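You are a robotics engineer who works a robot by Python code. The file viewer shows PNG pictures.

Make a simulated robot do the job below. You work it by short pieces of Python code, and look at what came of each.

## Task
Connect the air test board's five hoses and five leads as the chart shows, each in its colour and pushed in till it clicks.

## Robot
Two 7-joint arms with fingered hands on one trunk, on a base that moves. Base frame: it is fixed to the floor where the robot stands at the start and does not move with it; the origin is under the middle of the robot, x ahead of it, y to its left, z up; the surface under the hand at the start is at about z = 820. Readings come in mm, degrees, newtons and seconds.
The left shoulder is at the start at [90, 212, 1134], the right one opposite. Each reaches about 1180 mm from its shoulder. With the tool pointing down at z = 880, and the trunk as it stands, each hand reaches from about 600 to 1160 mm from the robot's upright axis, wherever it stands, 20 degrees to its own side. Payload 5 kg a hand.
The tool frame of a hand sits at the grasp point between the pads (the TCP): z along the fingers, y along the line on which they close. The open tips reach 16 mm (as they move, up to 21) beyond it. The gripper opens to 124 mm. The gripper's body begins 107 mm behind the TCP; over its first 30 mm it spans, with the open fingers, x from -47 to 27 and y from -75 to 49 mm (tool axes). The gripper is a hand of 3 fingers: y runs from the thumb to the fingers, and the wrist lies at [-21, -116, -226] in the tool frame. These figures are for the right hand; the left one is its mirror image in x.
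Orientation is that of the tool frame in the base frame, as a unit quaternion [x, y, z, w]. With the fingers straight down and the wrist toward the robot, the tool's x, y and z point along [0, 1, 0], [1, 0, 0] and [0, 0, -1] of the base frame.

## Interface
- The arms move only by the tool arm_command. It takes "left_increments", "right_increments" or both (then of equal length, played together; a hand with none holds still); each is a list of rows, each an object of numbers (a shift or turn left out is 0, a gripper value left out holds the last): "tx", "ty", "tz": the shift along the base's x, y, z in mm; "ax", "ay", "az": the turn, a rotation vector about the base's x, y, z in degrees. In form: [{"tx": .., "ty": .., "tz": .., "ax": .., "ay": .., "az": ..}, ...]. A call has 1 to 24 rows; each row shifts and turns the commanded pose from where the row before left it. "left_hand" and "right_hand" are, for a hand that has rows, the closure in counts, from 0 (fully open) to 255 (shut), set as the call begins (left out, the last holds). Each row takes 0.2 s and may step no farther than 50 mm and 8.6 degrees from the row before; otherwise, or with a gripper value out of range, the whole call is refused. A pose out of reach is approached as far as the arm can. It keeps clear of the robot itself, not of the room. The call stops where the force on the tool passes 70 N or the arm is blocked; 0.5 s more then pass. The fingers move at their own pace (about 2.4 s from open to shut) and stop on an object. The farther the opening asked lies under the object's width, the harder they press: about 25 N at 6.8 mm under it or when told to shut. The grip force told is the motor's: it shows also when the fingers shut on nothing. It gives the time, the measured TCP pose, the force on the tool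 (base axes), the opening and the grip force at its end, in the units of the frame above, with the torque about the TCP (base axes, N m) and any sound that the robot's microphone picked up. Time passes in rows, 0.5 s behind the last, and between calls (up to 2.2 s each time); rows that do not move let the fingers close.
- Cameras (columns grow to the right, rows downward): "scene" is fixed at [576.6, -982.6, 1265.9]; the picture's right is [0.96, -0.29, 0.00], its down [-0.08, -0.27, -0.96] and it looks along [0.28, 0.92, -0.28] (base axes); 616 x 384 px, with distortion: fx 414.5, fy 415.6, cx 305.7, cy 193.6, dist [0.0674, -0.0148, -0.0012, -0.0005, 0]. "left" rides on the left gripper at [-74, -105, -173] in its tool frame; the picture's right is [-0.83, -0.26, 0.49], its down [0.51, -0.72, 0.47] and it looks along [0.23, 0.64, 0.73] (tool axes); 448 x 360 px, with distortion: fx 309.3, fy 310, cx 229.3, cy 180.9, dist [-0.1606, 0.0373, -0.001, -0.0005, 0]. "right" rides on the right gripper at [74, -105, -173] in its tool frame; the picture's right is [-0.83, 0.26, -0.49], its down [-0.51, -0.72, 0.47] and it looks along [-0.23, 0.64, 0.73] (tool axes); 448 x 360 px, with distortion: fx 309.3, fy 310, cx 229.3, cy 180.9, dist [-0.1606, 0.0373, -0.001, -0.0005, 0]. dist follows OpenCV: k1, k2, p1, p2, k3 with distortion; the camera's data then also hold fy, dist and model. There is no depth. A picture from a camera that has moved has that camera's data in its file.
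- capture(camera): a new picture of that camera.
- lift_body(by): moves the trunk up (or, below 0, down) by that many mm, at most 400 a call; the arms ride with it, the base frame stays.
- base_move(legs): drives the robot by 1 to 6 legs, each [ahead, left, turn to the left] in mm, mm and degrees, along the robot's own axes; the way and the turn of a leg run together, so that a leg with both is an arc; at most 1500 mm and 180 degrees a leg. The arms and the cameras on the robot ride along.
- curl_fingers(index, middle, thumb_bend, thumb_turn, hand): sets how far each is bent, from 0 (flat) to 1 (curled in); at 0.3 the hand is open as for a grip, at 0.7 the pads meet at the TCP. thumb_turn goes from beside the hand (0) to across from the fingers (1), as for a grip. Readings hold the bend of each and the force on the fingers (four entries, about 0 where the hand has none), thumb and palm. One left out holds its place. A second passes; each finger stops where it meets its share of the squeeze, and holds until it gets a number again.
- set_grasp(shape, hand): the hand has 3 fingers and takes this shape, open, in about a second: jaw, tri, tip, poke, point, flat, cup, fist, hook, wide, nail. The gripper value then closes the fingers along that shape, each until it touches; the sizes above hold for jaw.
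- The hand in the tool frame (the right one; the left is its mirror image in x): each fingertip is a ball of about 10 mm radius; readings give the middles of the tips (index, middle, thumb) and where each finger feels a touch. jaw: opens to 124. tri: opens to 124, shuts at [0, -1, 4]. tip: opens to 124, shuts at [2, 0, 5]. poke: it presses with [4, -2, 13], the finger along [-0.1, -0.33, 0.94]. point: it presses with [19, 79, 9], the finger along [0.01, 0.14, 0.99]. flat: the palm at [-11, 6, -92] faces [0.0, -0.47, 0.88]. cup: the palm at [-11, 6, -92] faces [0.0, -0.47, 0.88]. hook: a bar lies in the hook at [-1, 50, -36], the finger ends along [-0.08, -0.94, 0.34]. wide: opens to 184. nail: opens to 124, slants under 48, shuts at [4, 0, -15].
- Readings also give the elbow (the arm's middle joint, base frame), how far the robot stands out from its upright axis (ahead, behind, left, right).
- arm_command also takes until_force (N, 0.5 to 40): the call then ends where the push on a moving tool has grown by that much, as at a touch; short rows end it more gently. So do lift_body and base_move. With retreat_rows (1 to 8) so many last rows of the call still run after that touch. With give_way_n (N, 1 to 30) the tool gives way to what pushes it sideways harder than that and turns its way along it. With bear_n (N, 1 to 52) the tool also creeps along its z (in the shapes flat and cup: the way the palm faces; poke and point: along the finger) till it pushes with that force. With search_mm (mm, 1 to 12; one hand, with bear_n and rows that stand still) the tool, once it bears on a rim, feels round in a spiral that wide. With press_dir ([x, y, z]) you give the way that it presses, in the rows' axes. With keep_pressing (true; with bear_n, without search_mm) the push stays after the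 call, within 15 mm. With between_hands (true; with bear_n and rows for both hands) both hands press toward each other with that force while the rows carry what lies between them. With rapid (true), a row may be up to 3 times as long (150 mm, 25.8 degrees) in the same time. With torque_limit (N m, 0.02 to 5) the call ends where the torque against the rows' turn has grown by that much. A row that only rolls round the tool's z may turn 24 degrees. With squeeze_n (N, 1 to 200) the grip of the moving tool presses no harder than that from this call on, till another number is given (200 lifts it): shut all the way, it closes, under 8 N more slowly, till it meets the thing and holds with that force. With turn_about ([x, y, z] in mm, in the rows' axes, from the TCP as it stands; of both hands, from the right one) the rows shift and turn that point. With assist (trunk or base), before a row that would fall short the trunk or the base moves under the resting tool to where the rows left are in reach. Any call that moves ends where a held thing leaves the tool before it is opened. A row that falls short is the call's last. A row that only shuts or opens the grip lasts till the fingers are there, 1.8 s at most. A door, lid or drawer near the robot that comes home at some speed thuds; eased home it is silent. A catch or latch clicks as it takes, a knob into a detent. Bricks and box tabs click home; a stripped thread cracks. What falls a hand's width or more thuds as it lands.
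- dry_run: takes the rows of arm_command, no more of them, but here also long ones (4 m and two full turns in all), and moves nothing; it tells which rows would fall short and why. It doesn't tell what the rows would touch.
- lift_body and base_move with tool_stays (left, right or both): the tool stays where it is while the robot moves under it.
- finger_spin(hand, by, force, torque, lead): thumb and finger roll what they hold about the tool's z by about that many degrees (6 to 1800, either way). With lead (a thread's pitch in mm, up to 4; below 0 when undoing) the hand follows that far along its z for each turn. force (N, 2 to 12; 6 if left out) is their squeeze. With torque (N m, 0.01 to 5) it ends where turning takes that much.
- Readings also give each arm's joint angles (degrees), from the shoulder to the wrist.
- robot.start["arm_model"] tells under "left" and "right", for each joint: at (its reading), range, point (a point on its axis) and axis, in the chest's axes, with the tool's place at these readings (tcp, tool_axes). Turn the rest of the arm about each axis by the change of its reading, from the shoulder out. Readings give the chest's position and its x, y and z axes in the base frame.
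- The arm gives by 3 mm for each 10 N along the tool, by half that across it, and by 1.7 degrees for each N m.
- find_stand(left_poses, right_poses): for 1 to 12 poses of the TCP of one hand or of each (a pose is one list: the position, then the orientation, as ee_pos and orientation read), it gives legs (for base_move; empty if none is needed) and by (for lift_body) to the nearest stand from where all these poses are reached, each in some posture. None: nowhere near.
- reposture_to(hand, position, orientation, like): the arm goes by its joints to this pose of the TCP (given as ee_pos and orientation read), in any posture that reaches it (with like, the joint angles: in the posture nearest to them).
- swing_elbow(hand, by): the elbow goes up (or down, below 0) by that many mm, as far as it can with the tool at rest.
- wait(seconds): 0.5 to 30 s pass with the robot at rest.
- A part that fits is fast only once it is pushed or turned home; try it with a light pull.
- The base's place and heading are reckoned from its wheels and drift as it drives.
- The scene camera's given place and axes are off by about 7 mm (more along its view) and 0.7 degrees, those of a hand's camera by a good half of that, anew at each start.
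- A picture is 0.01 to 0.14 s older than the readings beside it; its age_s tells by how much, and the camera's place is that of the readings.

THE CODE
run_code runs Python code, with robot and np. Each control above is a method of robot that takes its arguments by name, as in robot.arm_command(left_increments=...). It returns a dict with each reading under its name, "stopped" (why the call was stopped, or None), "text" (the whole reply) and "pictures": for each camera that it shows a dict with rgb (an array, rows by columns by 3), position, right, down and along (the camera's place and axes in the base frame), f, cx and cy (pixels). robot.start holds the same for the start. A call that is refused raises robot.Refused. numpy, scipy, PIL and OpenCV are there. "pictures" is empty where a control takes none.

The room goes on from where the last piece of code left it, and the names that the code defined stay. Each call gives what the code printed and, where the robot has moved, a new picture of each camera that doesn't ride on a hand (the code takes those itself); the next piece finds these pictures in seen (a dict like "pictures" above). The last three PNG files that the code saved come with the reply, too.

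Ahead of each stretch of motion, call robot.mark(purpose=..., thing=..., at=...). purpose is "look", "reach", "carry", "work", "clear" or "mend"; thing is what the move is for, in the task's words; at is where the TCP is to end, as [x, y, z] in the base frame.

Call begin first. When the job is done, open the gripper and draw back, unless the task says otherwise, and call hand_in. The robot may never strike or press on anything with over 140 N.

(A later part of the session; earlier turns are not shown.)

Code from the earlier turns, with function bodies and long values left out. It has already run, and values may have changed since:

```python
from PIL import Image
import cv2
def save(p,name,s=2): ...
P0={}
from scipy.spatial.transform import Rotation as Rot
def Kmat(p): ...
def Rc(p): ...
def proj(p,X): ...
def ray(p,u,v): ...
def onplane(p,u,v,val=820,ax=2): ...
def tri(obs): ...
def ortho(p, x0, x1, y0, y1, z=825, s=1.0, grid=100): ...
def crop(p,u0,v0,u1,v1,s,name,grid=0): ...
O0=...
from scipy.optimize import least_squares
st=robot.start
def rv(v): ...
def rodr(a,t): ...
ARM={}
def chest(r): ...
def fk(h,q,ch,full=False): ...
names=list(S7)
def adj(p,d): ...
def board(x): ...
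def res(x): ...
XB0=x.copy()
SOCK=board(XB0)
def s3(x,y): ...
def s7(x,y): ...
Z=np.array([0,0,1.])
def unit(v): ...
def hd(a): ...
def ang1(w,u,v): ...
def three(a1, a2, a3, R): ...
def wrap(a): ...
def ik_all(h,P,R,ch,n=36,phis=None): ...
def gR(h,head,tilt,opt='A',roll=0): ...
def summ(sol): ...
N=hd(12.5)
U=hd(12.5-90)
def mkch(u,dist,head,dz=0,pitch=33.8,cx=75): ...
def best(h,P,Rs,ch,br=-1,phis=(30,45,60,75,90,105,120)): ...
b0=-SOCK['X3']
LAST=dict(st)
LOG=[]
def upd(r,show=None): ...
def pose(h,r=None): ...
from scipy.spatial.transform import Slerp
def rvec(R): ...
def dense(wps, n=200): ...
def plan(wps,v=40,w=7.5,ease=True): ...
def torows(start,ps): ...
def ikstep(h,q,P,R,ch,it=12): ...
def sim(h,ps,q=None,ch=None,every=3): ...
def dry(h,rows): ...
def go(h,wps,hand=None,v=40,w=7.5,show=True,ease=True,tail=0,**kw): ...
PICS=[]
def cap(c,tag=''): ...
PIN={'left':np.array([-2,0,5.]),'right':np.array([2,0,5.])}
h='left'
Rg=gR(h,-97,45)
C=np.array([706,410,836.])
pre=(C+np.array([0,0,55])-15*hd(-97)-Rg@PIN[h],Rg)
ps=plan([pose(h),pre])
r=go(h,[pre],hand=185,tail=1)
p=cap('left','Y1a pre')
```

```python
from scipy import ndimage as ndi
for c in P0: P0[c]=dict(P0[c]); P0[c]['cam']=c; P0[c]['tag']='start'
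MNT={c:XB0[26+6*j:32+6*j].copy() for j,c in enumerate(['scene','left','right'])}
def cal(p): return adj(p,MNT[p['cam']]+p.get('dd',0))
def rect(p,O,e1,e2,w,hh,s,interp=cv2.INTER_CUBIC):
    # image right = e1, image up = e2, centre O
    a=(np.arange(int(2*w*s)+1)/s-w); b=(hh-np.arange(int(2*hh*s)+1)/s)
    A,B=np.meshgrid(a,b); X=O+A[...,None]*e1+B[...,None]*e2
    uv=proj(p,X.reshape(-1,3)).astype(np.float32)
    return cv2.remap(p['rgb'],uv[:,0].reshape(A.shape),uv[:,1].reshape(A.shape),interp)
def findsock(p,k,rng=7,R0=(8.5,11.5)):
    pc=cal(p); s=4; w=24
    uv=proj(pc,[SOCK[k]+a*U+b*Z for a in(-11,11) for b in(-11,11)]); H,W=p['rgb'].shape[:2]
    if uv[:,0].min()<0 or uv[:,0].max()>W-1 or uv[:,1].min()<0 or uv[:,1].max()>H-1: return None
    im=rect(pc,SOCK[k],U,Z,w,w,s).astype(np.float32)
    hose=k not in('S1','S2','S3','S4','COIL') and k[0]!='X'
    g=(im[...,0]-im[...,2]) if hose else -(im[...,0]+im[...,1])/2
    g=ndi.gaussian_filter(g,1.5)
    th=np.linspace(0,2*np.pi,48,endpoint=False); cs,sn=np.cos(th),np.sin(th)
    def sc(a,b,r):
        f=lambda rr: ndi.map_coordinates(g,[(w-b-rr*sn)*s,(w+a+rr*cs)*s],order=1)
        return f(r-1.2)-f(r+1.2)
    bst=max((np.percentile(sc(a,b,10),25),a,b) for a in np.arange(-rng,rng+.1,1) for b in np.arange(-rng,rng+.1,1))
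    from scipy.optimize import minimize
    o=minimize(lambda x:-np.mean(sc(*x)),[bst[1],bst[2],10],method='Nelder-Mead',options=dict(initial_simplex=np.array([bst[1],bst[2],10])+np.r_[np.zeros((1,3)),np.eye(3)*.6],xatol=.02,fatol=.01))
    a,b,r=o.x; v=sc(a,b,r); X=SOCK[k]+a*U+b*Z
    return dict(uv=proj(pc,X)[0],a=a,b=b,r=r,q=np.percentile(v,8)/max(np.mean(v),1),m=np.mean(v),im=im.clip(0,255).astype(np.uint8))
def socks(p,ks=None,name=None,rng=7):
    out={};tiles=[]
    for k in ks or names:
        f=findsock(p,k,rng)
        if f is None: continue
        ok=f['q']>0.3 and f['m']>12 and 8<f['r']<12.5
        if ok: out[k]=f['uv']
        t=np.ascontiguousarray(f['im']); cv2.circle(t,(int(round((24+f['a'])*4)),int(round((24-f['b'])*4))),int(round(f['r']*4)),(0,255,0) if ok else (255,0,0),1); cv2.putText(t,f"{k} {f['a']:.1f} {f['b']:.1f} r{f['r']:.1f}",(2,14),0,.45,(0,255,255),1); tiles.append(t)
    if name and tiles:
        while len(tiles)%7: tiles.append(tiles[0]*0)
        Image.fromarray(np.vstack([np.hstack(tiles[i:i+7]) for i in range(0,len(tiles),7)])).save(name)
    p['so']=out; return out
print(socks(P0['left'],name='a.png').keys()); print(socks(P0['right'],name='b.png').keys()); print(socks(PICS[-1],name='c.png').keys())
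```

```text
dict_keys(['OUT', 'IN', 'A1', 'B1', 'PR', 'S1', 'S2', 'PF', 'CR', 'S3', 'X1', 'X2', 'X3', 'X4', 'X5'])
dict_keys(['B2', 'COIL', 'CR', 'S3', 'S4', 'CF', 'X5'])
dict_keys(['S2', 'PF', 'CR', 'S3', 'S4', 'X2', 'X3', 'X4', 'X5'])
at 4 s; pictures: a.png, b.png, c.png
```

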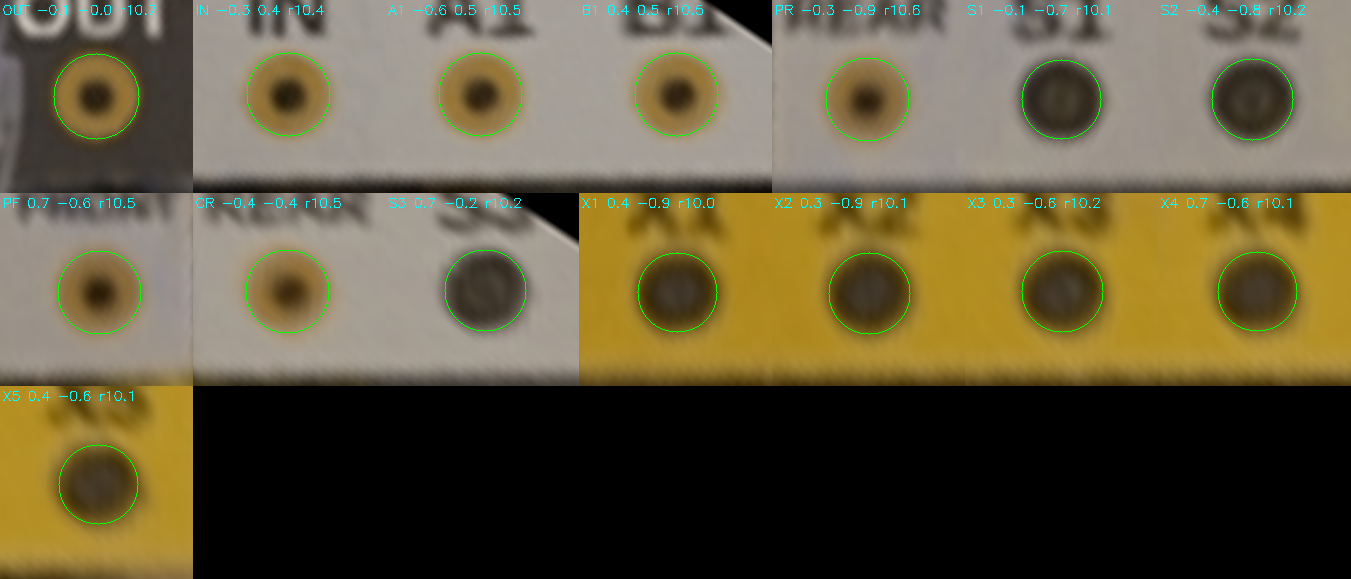

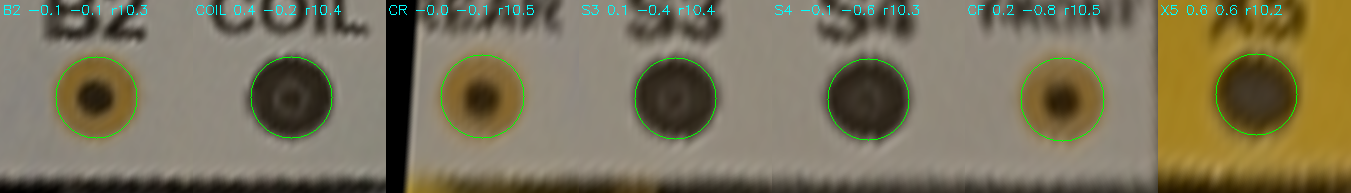

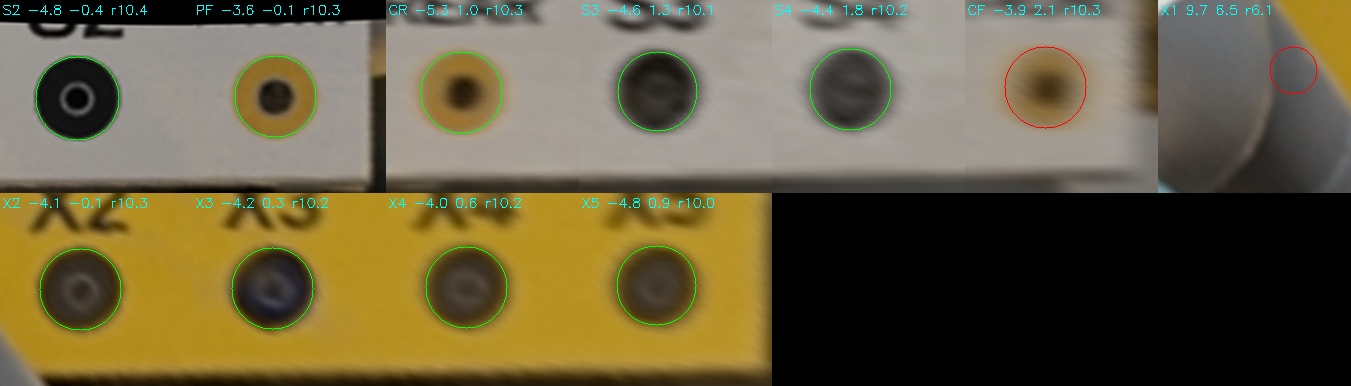

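```python
NOM={}
for c in ['left','right']:
    P,R=pose(c,st); NOM[c]=(R.T@(P0[c]['position']-P),R.T@Rc(P0[c]).T); print(NOM[c][0].round(2))
def tcp_of(p):
    t,Rm=NOM[p['cam']]; R=Rc(p).T@Rm.T; return np.array(p['position'])-R@t,R
p=PICS[-1]; print(tcp_of(p)[0],p['pose'][0],pre[0],rvec(tcp_of(p)[1]@p['pose'][1].T),rvec(tcp_of(p)[1]@Rg.T))
P0['scene']['so']=dict(O0['scene']); P0['scene']['sig']=0.4
BAP=[P0['scene'],P0['left'],P0['right'],p]
LM={}  # name -> list of (pic,u,v)
def BA(pics,verbose=True):
    global SOCK,N,U,XB,LMX,YAW
    lm=list(LM); cams=['scene','left','right']; nb=26; npic=len(pics)
    x0=np.r_[XB[:26],np.concatenate([MNT[c] for c in cams]),np.zeros(6*npic),np.array([tri([(cal(q),u,v) for q,u,v in LM[k]])[0] for k in lm]).ravel()]
    idx={id(q):i for i,q in enumerate(pics)}
    def res(x):
        S=board(x); r=[]; pcs=[]
        for i,q in enumerate(pics):
            j=cams.index(q['cam']); dd=x[44+6*i:50+6*i]; pc=adj(q,x[26+6*j:32+6*j]+dd); pcs.append(pc)
            so=q.get('so',{})
            if so: r.append(((proj(pc,[S[k] for k in so])-np.array(list(so.values())))/q.get('sig',0.2)).ravel())
            r.append(dd/np.array([.3,.3,.3,.06,.06,.06])*(10 if j==0 else 1))
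        for j in range(3): r.append(x[26+6*j:32+6*j]/np.array([4,4,7,.4,.4,.4])/(1 if j==0 else .55))
        for i,k in enumerate(lm):
            X=x[44+6*npic+3*i:47+6*npic+3*i]
            for q,u,v in LM[k]: r.append((proj(pcs[idx[id(q)]],X)[0]-[u,v])/0.5)
        r.append([x[6+names.index('X3')]*10])
        return np.concatenate(r)
    s=least_squares(res,x0,loss='soft_l1',f_scale=2,x_scale='jac',max_nfev=30); x=s.x; XB=x[:26].copy(); SOCK=board(x); YAW=x[2]; N=hd(YAW); U=hd(YAW-90)
    for j,c in enumerate(cams): MNT[c]=x[26+6*j:32+6*j].copy()
    LMX={k:x[44+6*npic+3*i:47+6*npic+3*i] for i,k in enumerate(lm)}
    sd=np.sqrt(np.diag(np.linalg.inv(s.jac.T@s.jac)))
    if verbose:
        print('cost',round(s.cost,1),'n',len(s.fun),'board',x[:6].round(2),'sd',sd[:6].round(2)); print({k:float(round(x[6+i],1)) for i,k in enumerate(names)})
        print(x[26:44].reshape(3,6).round(2)); print('sd',sd[26:44].reshape(3,6).round(2)); print('pic',x[44:44+6*npic].reshape(-1,6).round(2)); print({k:v.round(1).tolist() for k,v in LMX.items()})
XB=XB0[:26].copy()
LM['Y1b']=[(P0['scene'],*s7(751,784)),(P0['left'],200+1222/6-.5,160+401/6-.5),(p,*s3(734,996))]
LM['Ga']=[(P0['scene'],*s7(1010,966)),(P0['right'],*s3(52,826)),(p,*s3(1208,595))]
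BA(BAP)
def top(p,C,w=60,s=6,name=None,head=0):
    im=np.ascontiguousarray(rect(cal(p),np.array(C,float),hd(head),hd(head+90),w,w,s))
    for t in range(-int(w//10)*10,int(w)+1,10):
        c=int((t+w)*s); cv2.line(im,(c,0),(c,6),(0,255,255),1); cv2.line(im,(0,c),(6,c),(0,255,255),1); cv2.putText(im,str(t),(c-8,18),0,.35,(0,255,255),1); cv2.putText(im,str(-t),(8,c+4),0,.35,(0,255,255),1)
    cv2.drawMarker(im,(int(w*s),int(w*s)),(255,0,255),cv2.MARKER_CROSS,12,1)
    if name: Image.fromarray(im).save(name)
    return im
C=LMX['Y1b']
Image.fromarray(np.hstack([top(P0['left'],C,head=-97),top(p,C,head=-97)])).save('a.png')
```

```text
[ -74.34 -105.86 -173.14]
[  74.3  -104.71 -173.4 ]
[708.42435277 428.30984261 895.28094831] [708.  427.9 895.9] [708.43126263 429.80104508 893.12132034] [-0.09335943 -0.093505    0.02491113] [ 0.18773639  0.14789289 -0.19209157]
cost 11.7 n 157 board [ 869.94  332.2    12.63  884.76  984.01 1083.2 ] sd [2.15 1.32 0.14 1.66 1.33 1.08]
{'OUT': -248.0, 'IN': -94.1, 'A1': -39.7, 'B1': 10.0, 'A2': 63.0, 'B2': 114.0, 'COIL': 173.5, 'PR': -312.8, 'S1': -248.0, 'S2': -178.6, 'PF': -114.1, 'CR': 94.2, 'S3': 158.8, 'S4': 228.3, 'CF': 292.8, 'X1': -109.2, 'X2': -54.5, 'X3': 0.0, 'X4': 54.6, 'X5': 109.1}
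[[-4.15  1.89  2.55 -0.06  0.56 -0.41]
 [-1.04 -0.54  7.19  0.39  0.26 -0.15]
 [ 0.49  0.54 -1.32 -0.02 -0.04  0.39]]
sd [[3.46 2.73 4.99 0.12 0.15 0.17]
 [1.73 1.73 1.61 0.1  0.11 0.12]
 [1.56 1.69 2.07 0.15 0.17 0.15]]
pic [[-0.    0.    0.   -0.    0.   -0.  ]
 [-0.02  0.03 -0.02  0.01 -0.    0.  ]
 [ 0.01  0.01 -0.01 -0.   -0.    0.02]
 [ 0.   -0.04  0.05  0.02  0.02 -0.01]]
{'Y1b': [663.9, 416.4, 834.0], 'Ga': [745.1, 135.0, 831.6]}
at 4 s; pictures: a.png
```

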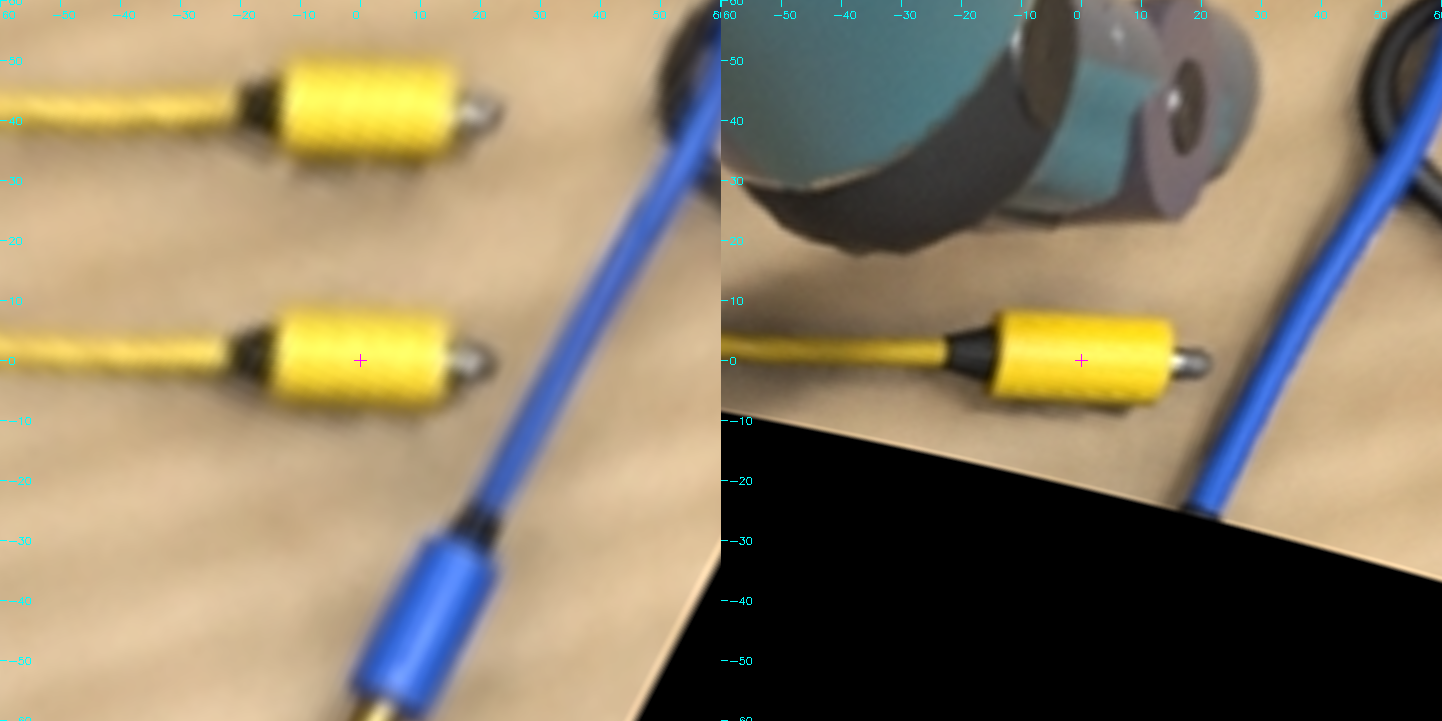

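```python
NOM['left']=(np.array([-74.3,-105.3,-173.3]),NOM['left'][1]); NOM['right']=(np.array([74.3,-105.3,-173.3]),NOM['right'][1])
PIN={'left':np.array([-.6,-.5,4.4]),'right':np.array([.6,-.5,4.4])}
C=LMX['Y1b']+1*hd(-97)+41.3*hd(-7); C[2]=833; head=-99; Rg=gR(h,head,45); print(C)
G=C-2*hd(head)+3.5*Z-Rg@PIN[h]
r=go(h,[(G+16*Z-8*hd(head),Rg)],hand=207,v=25,tail=2)
p=cap('left','Y1a near'); save(p,'left.png',3); top(p,C,head=head,name='a.png'); print(tcp_of(p)[0],G+16*Z-8*hd(head))
```

```text
[704.81488057 410.35152163 833.        ]
t 5.3 stop None P [706.9, 425.8, 853.3] F [0.1, 0.0, 0.2] M [-0.02, -0.02, 0.0] open 23.5 grip 0.1
   q [48.5, 60.4, -3.6, 94.2, 103.1, -64.8, 7.9] elb [183.4, 625.6, 909.8] tips [[-1.9, 19.1, 3.4], [12.6, -4.2, -57.3], [-0.5, -19.5, 3.4]] ff [0.0, 0.1, 0.0, 0.0, 0.0, 0.0]
    ["left joints allow a turn about the tool's z of: [100.0, -190.0]"]
[706.67078159 424.77032487 854.09848025] [707.42614875 423.64219342 855.18700577]
at 5 s; pictures: scene, left.png, a.png
```

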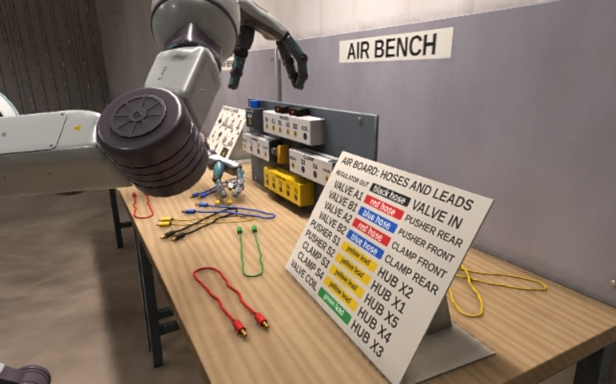

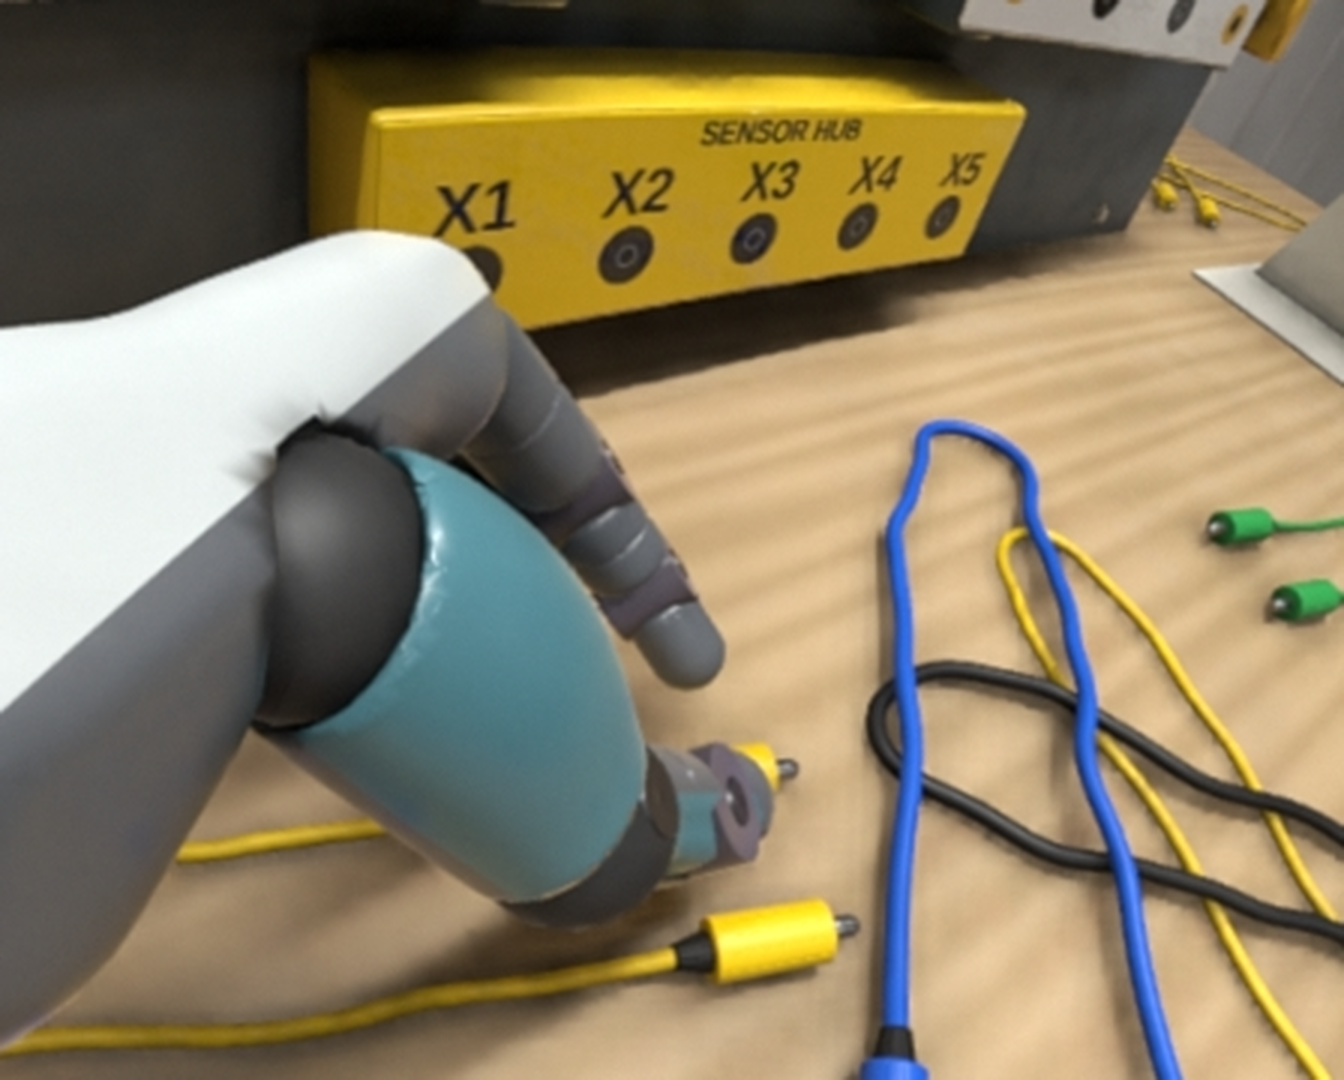

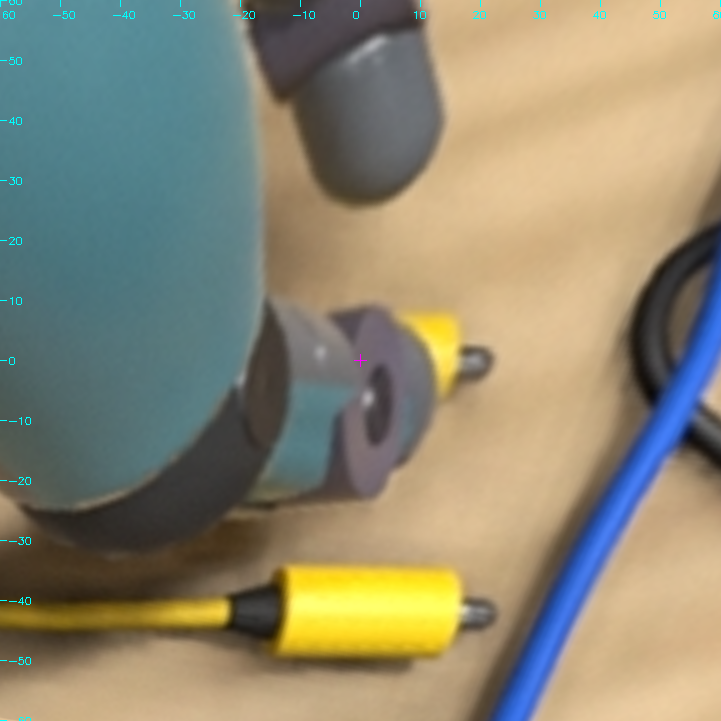

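```python
PIN={'left':np.array([-1.2,-.2,3.4]),'right':np.array([1.2,-.2,3.4])}
C=C+1*hd(head); G=C-2*hd(head)+2*Z-Rg@PIN[h]
s0=pose(h); ps=[(s0[0]+(G+6*Z-s0[0])*t,Rg) for t in(.33,.66,1)]+[(G+(6-2*i)*Z,Rg) for i in range(1,9)]
r=upd(robot.arm_command(left_increments=torows(s0,ps),until_force=2.5),h); print(G)
p=cap('left','Y1a down'); save(p,'left.png',3); top(p,C,head=head,name='a.png'); print(tcp_of(p)[0])
```

```text
t 7.6 stop stopped in row 9 (left hand): the force on the tool changed by as much as was asked; the commanded pose now lies on the row's line, as far along as the tool got P [706.3, 413.5, 836.0] F [0.5, 0.3, 0.0] M [-0.01, 0.04, 0.0] open 23.8 grip 0.1
   q [47.5, 59.6, -4.3, 94.8, 102.0, -63.8, 7.7] elb [183.2, 622.4, 903.2] tips [[-2.2, 21.3, 5.3], [12.6, -4.2, -57.3], [0.3, -21.5, 3.6]] ff [0.1, 0.1, 0.0, 0.1, 0.2, 0.0]
    ["left joints allow a turn about the tool's z of: [110.0, -200.0]", "stopped in row 9 (left hand): the force on the tool changed by as much as was asked; the commanded pose now lies on the row's line, as far along as the tool got"]
[705.67768571 414.52056825 836.55563492]
[705.95949976 414.75292682 836.82802289]
at 8 s; pictures: scene, left.png, a.png
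```

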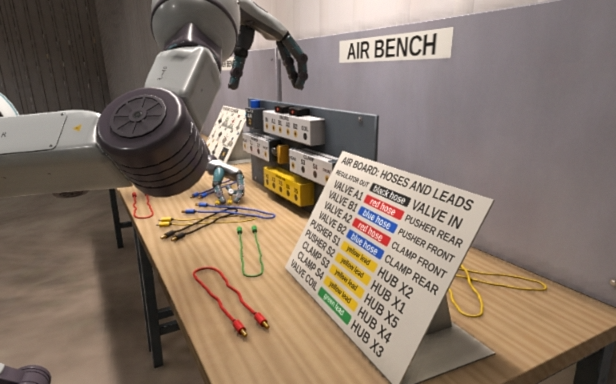

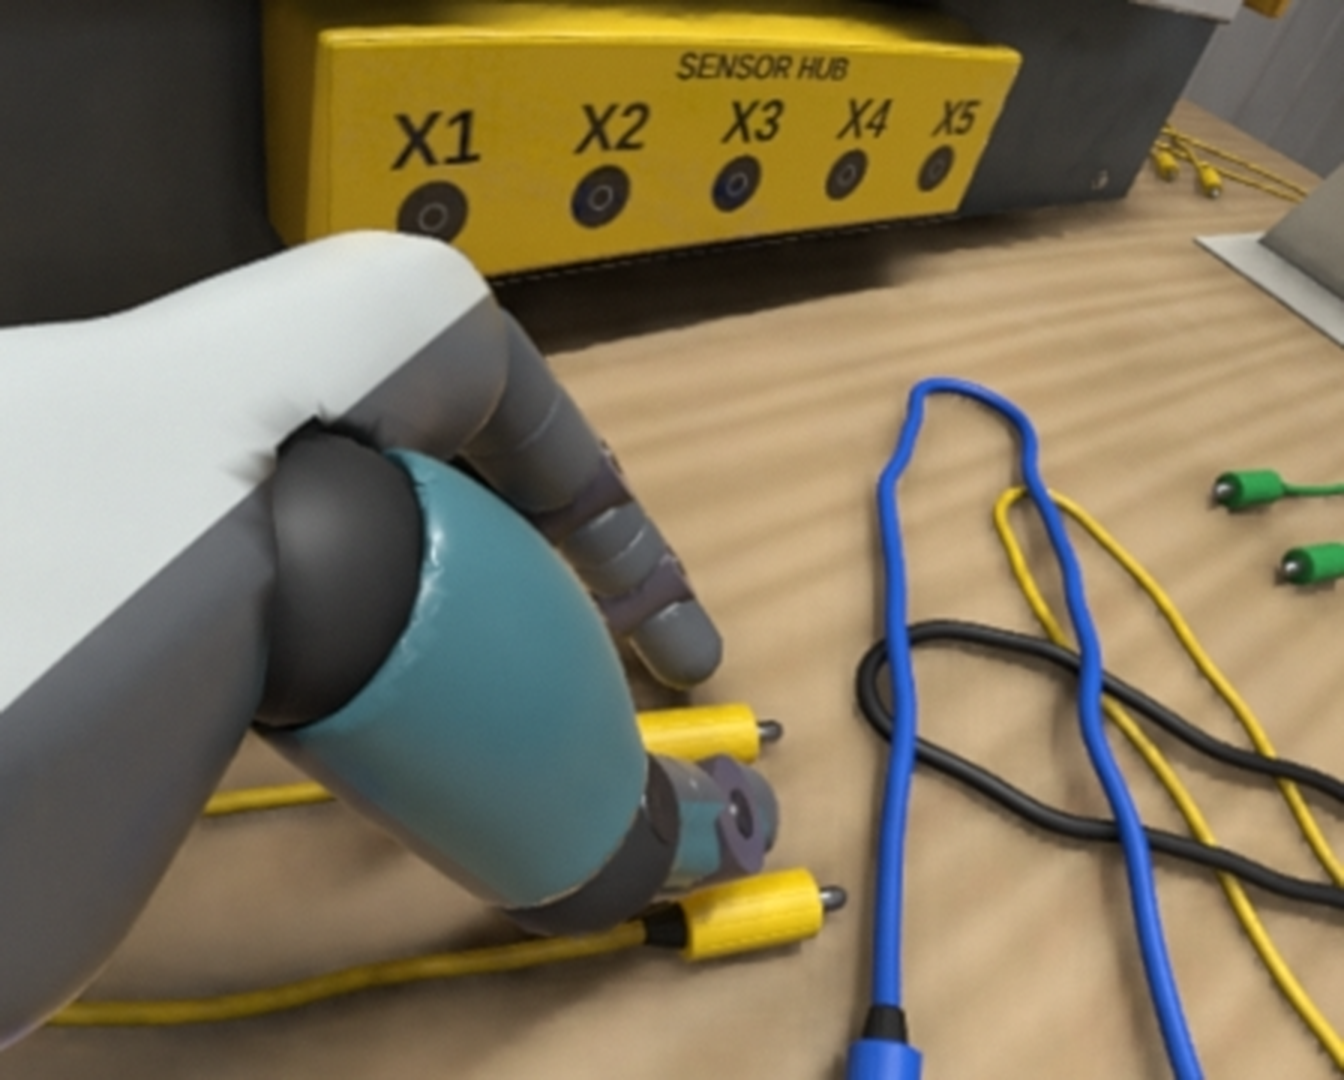

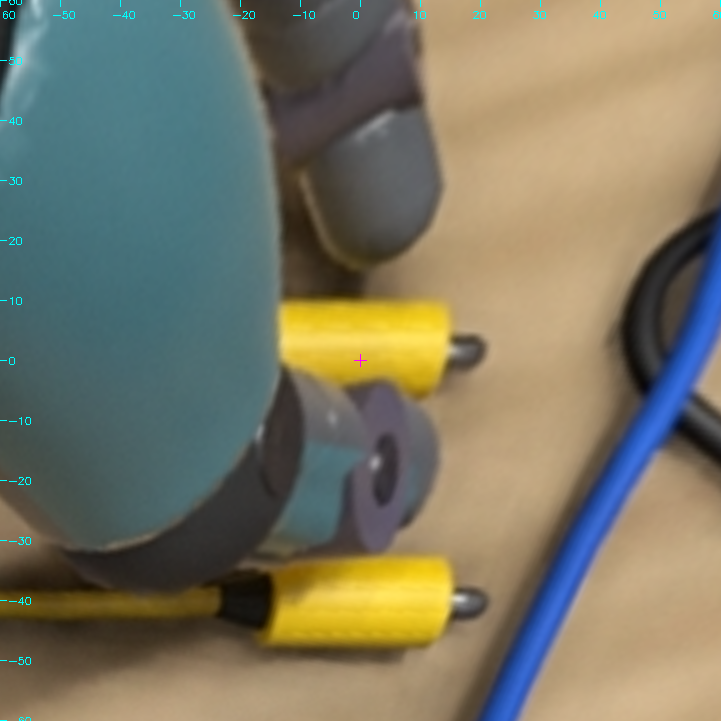

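```python
d=-2*hd(head)+0.5*hd(head+90)
r=upd(robot.arm_command(left_increments=[dict(tx=float(d[0]),ty=float(d[1]),tz=0.)]+[{'tx':0.}]*3,left_hand=255),h)
p=cap('left','Y1a closed'); save(p,'left.png',3); top(p,C,head=head,name='a.png'); print(tcp_of(p)[0])
```

```text
t 8.9 stop None P [706.4, 416.8, 839.8] F [-0.4, 0.4, 10.7] M [0.02, 0.0, -0.01] open 7.6 grip 22.0
   q [47.6, 59.6, -4.1, 94.6, 102.2, -63.9, 7.6] elb [183.2, 622.4, 903.2] tips [[-3.3, 7.8, 4.6], [12.9, -4.9, -60.2], [-2.4, -8.7, 1.7]] ff [14.0, 0.1, 0.0, 0.0, 11.1, 0.0]
    ["left joints allow a turn about the tool's z of: [100.0, -200.0]"]
[705.710107   416.03383045 839.8384163 ]
at 9 s; pictures: scene, left.png, a.png
```

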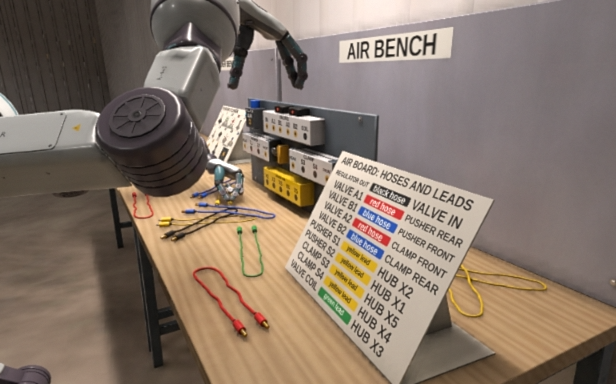

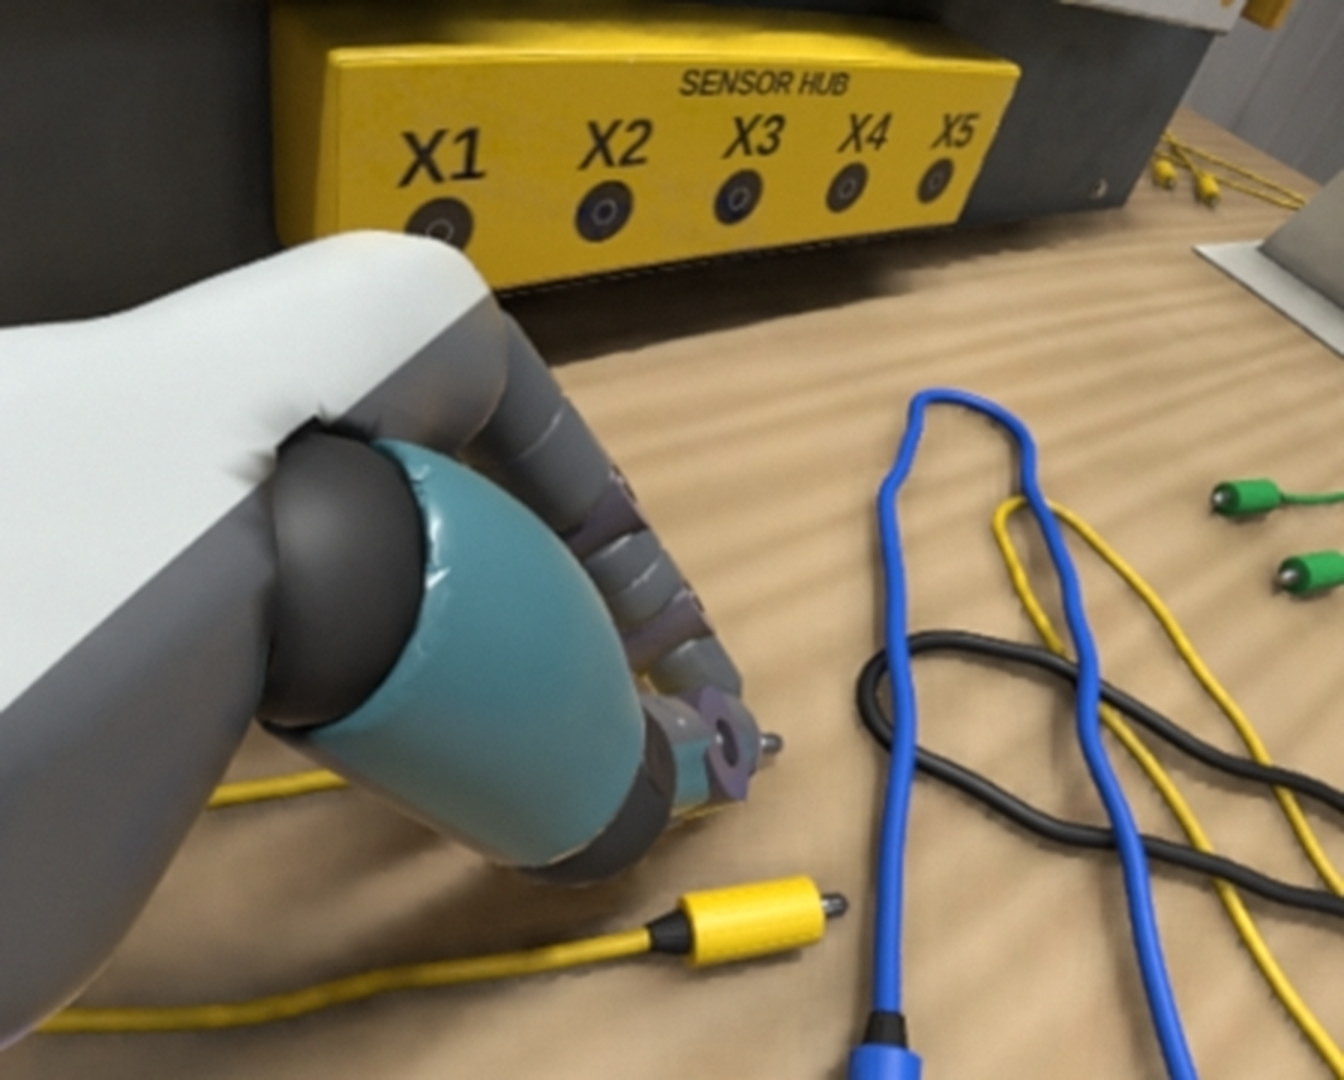

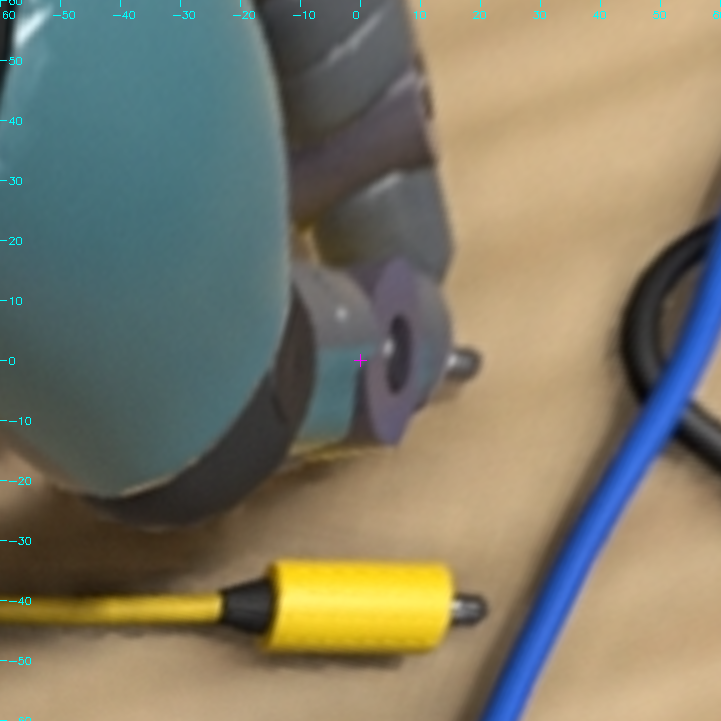

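```python
r=upd(robot.wait(seconds=0.5),h); print(r['left_bend'])
for l in LOG: print(l['clock'],l['left_bend'],l['left_opening'],l['left_fingertips'])
p=cap('left','Y1a closed2'); crop(p,180,190,300,310,9,'a.png',10)
ps_=cap('scene'); crop(ps_,200,155,260,215,16,'b.png',10)
```

```text
t 9.5 stop None P [705.8, 416.2, 840.9] F [0.0, -0.4, 8.7] M [-0.01, 0.0, 0.04] open 6.2 grip 24.8
   q [47.7, 59.6, -4.1, 94.6, 102.3, -63.9, 7.6] elb [183.2, 622.4, 903.2] tips [[-3.3, 7.8, 4.6], [13.5, -4.0, -68.0], [-2.6, -5.8, 0.6]] ff [17.3, 0.0, 0.0, 0.0, 18.4, 0.0]
[0.71, 0.99, 0.69, 1.0]
0.9 [0.32, 0.9, 0.3, 0.97] 119.2 [[-1.1, 66.2, 4.0], [13.5, -4.0, -50.8], [0.5, -72.6, 1.9]]
3.8 [0.59, 0.93, 0.59, 1.0] 35.0 [[-1.4, 26.1, 5.5], [12.6, -4.2, -57.3], [0.2, -27.1, 3.3]]
5.3 [0.64, 0.93, 0.63, 1.0] 23.5 [[-1.9, 19.1, 3.4], [12.6, -4.2, -57.3], [-0.5, -19.5, 3.4]]
7.6 [0.62, 0.93, 0.63, 1.0] 23.8 [[-2.2, 21.3, 5.3], [12.6, -4.2, -57.3], [0.3, -21.5, 3.6]]
8.9 [0.71, 0.95, 0.68, 1.0] 7.6 [[-3.3, 7.8, 4.6], [12.9, -4.9, -60.2], [-2.4, -8.7, 1.7]]
9.5 [0.71, 0.99, 0.69, 1.0] 6.2 [[-3.3, 7.8, 4.6], [13.5, -4.0, -68.0], [-2.6, -5.8, 0.6]]
at 9 s; pictures: scene, a.png, b.png
```

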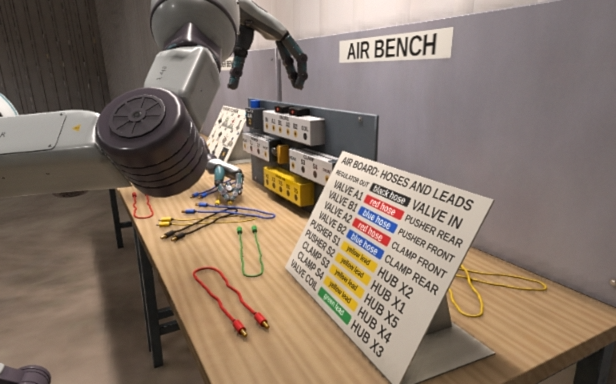

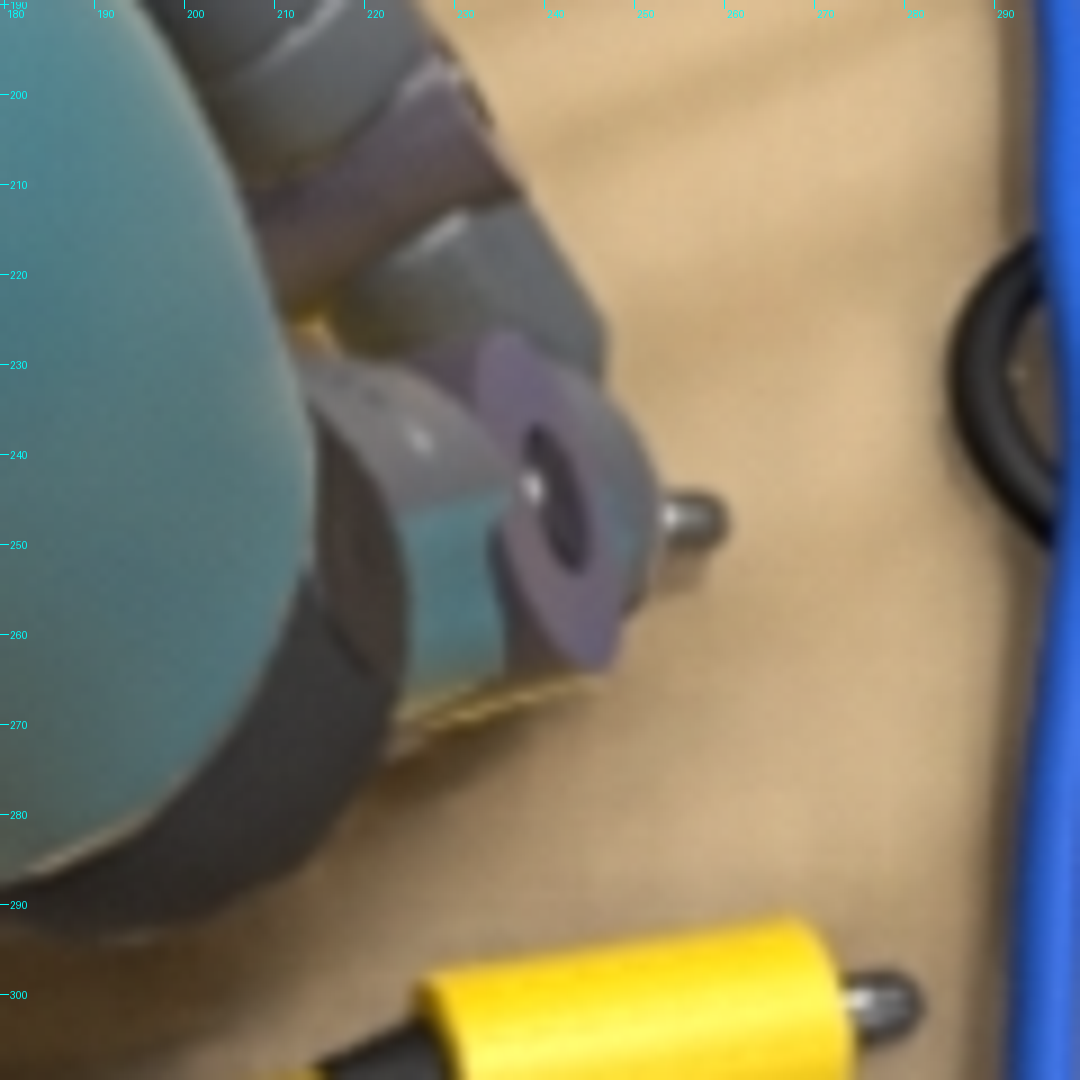

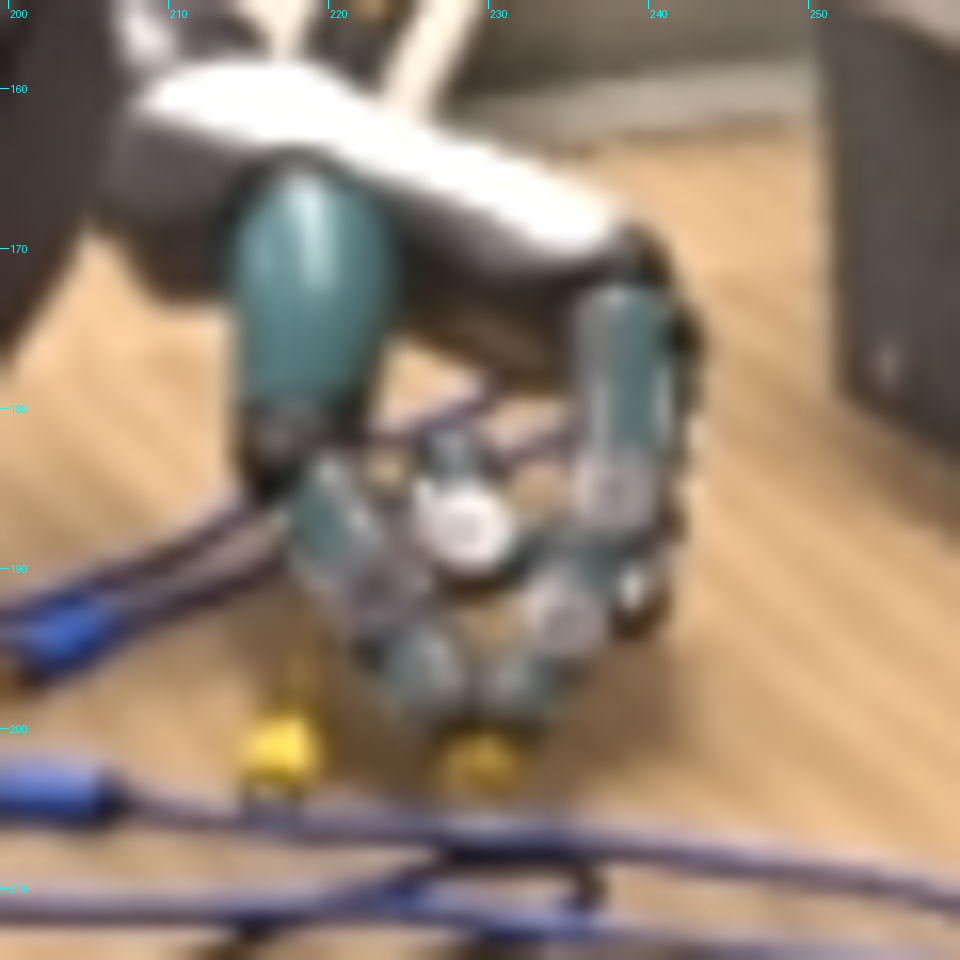

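```python
robot.mark(purpose='mend',thing='yellow lead',at=list(map(float,G)))
r=upd(robot.arm_command(left_increments=[{'tx':0.}]*3,left_hand=210),h)
r=upd(robot.arm_command(left_increments=[{'tx':0.}]*5,bear_n=5,press_dir=[0,0,-1]),h)
p=cap('left','Y1a down2'); top(p,C,head=head,name='a.png'); print(tcp_of(p)[0])
ps_=cap('scene'); crop(ps_,200,155,260,215,16,'b.png',10)
```

```text
t 11.7 stop None P [706.2, 416.9, 840.4] F [-0.1, -0.1, 0.2] M [-0.01, 0.02, 0.01] open 24.8 grip 0.1
   q [47.7, 59.7, -4.0, 94.8, 102.2, -64.0, 7.8] elb [179.8, 625.4, 902.8] tips [[-2.0, 21.1, 4.7], [13.8, -5.1, -57.9], [-0.2, -22.1, 3.0]] ff [0.1, 0.0, 0.0, 0.0, 0.0, 0.1]
    ["left joints allow a turn about the tool's z of: [100.0, -200.0]"]
t 13.1 stop None P [706.8, 417.2, 835.5] F [-0.3, 1.1, 3.8] M [-0.01, 0.1, -0.05] open 25.0 grip 0.0
   q [47.5, 59.4, -4.1, 94.4, 102.2, -63.9, 7.2] elb [183.8, 621.3, 900.1] tips [[-2.0, 21.1, 4.7], [13.8, -5.1, -57.9], [-0.1, -21.9, 2.9]] ff [0.0, 0.0, 0.1, 0.0, 3.8, 0.0]
    ["left joints allow a turn about the tool's z of: [100.0, -200.0]"]
[706.41157859 417.33670541 834.77871159]
at 13 s; pictures: scene, a.png, b.png
```

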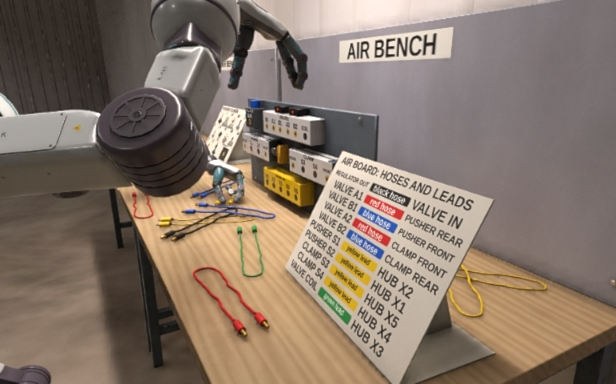

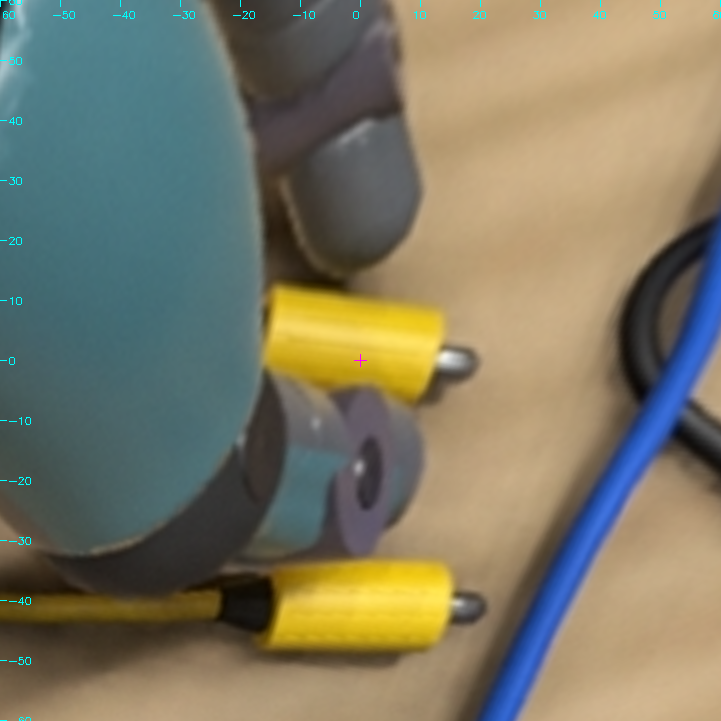

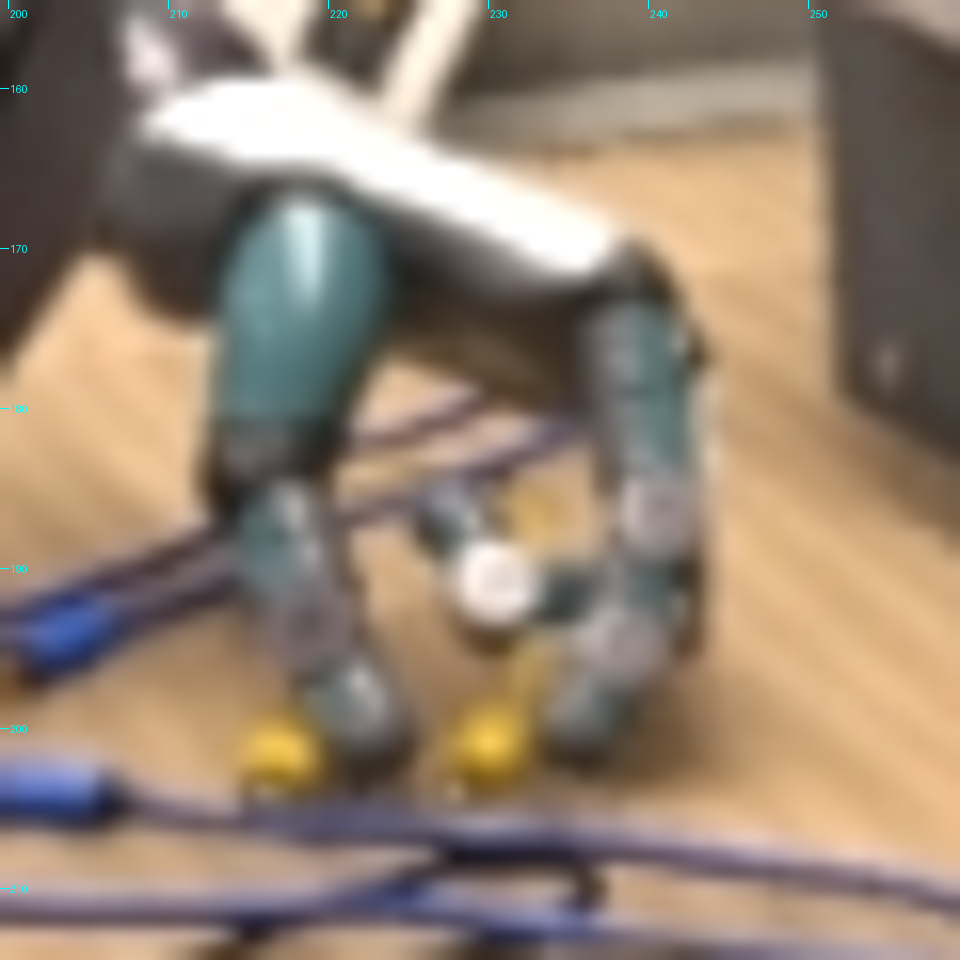

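```python
a=-3*hd(head)-5*Z
r=upd(robot.arm_command(left_increments=[dict(ax=float(a[0]/2),ay=float(a[1]/2),az=float(a[2]/2))]*2+[{'tx':0.}]*2,bear_n=5,press_dir=[0,0,-1]),h)
r=upd(robot.arm_command(left_increments=[{'tx':0.}]*6,bear_n=5,press_dir=[0,0,-1],left_hand=255,squeeze_n=8),h)
p=cap('left','Y1a closed3'); crop(p,180,190,300,310,9,'a.png',10); print(tcp_of(p)[0])
ps_=cap('scene'); crop(ps_,200,155,260,215,16,'b.png',10)
```

```text
t 14.4 stop None P [706.7, 416.3, 836.5] F [0.1, 0.4, 5.9] M [-0.08, -0.06, 0.06] open 20.9 grip 0.0
   q [53.2, 58.5, -8.0, 90.4, 103.5, -70.7, 4.7] elb [206.4, 617.2, 903.2] tips [[-1.8, 20.7, 5.8], [13.8, -5.1, -57.9], [1.0, -22.2, 2.7]] ff [4.1, 0.0, 0.0, 0.0, 2.0, 0.0]
    ["left joints allow a turn about the tool's z of: [90.0, -180.0]"]
t 16.1 stop None P [707.2, 417.4, 834.1] F [0.2, 0.0, 4.0] M [-0.01, 0.02, -0.01] open 9.7 grip 7.6
   q [53.2, 58.5, -8.1, 90.4, 103.4, -70.7, 4.7] elb [206.4, 617.2, 903.2] tips [[-3.0, 10.8, 4.5], [13.1, -3.3, -67.1], [-1.3, -16.8, 3.7]] ff [7.0, 0.1, 0.0, 0.1, 8.3, 0.0]
    ["left joints allow a turn about the tool's z of: [90.0, -180.0]"]
[706.08620824 416.48155125 832.99279182]
at 16 s; pictures: scene, a.png, b.png
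```

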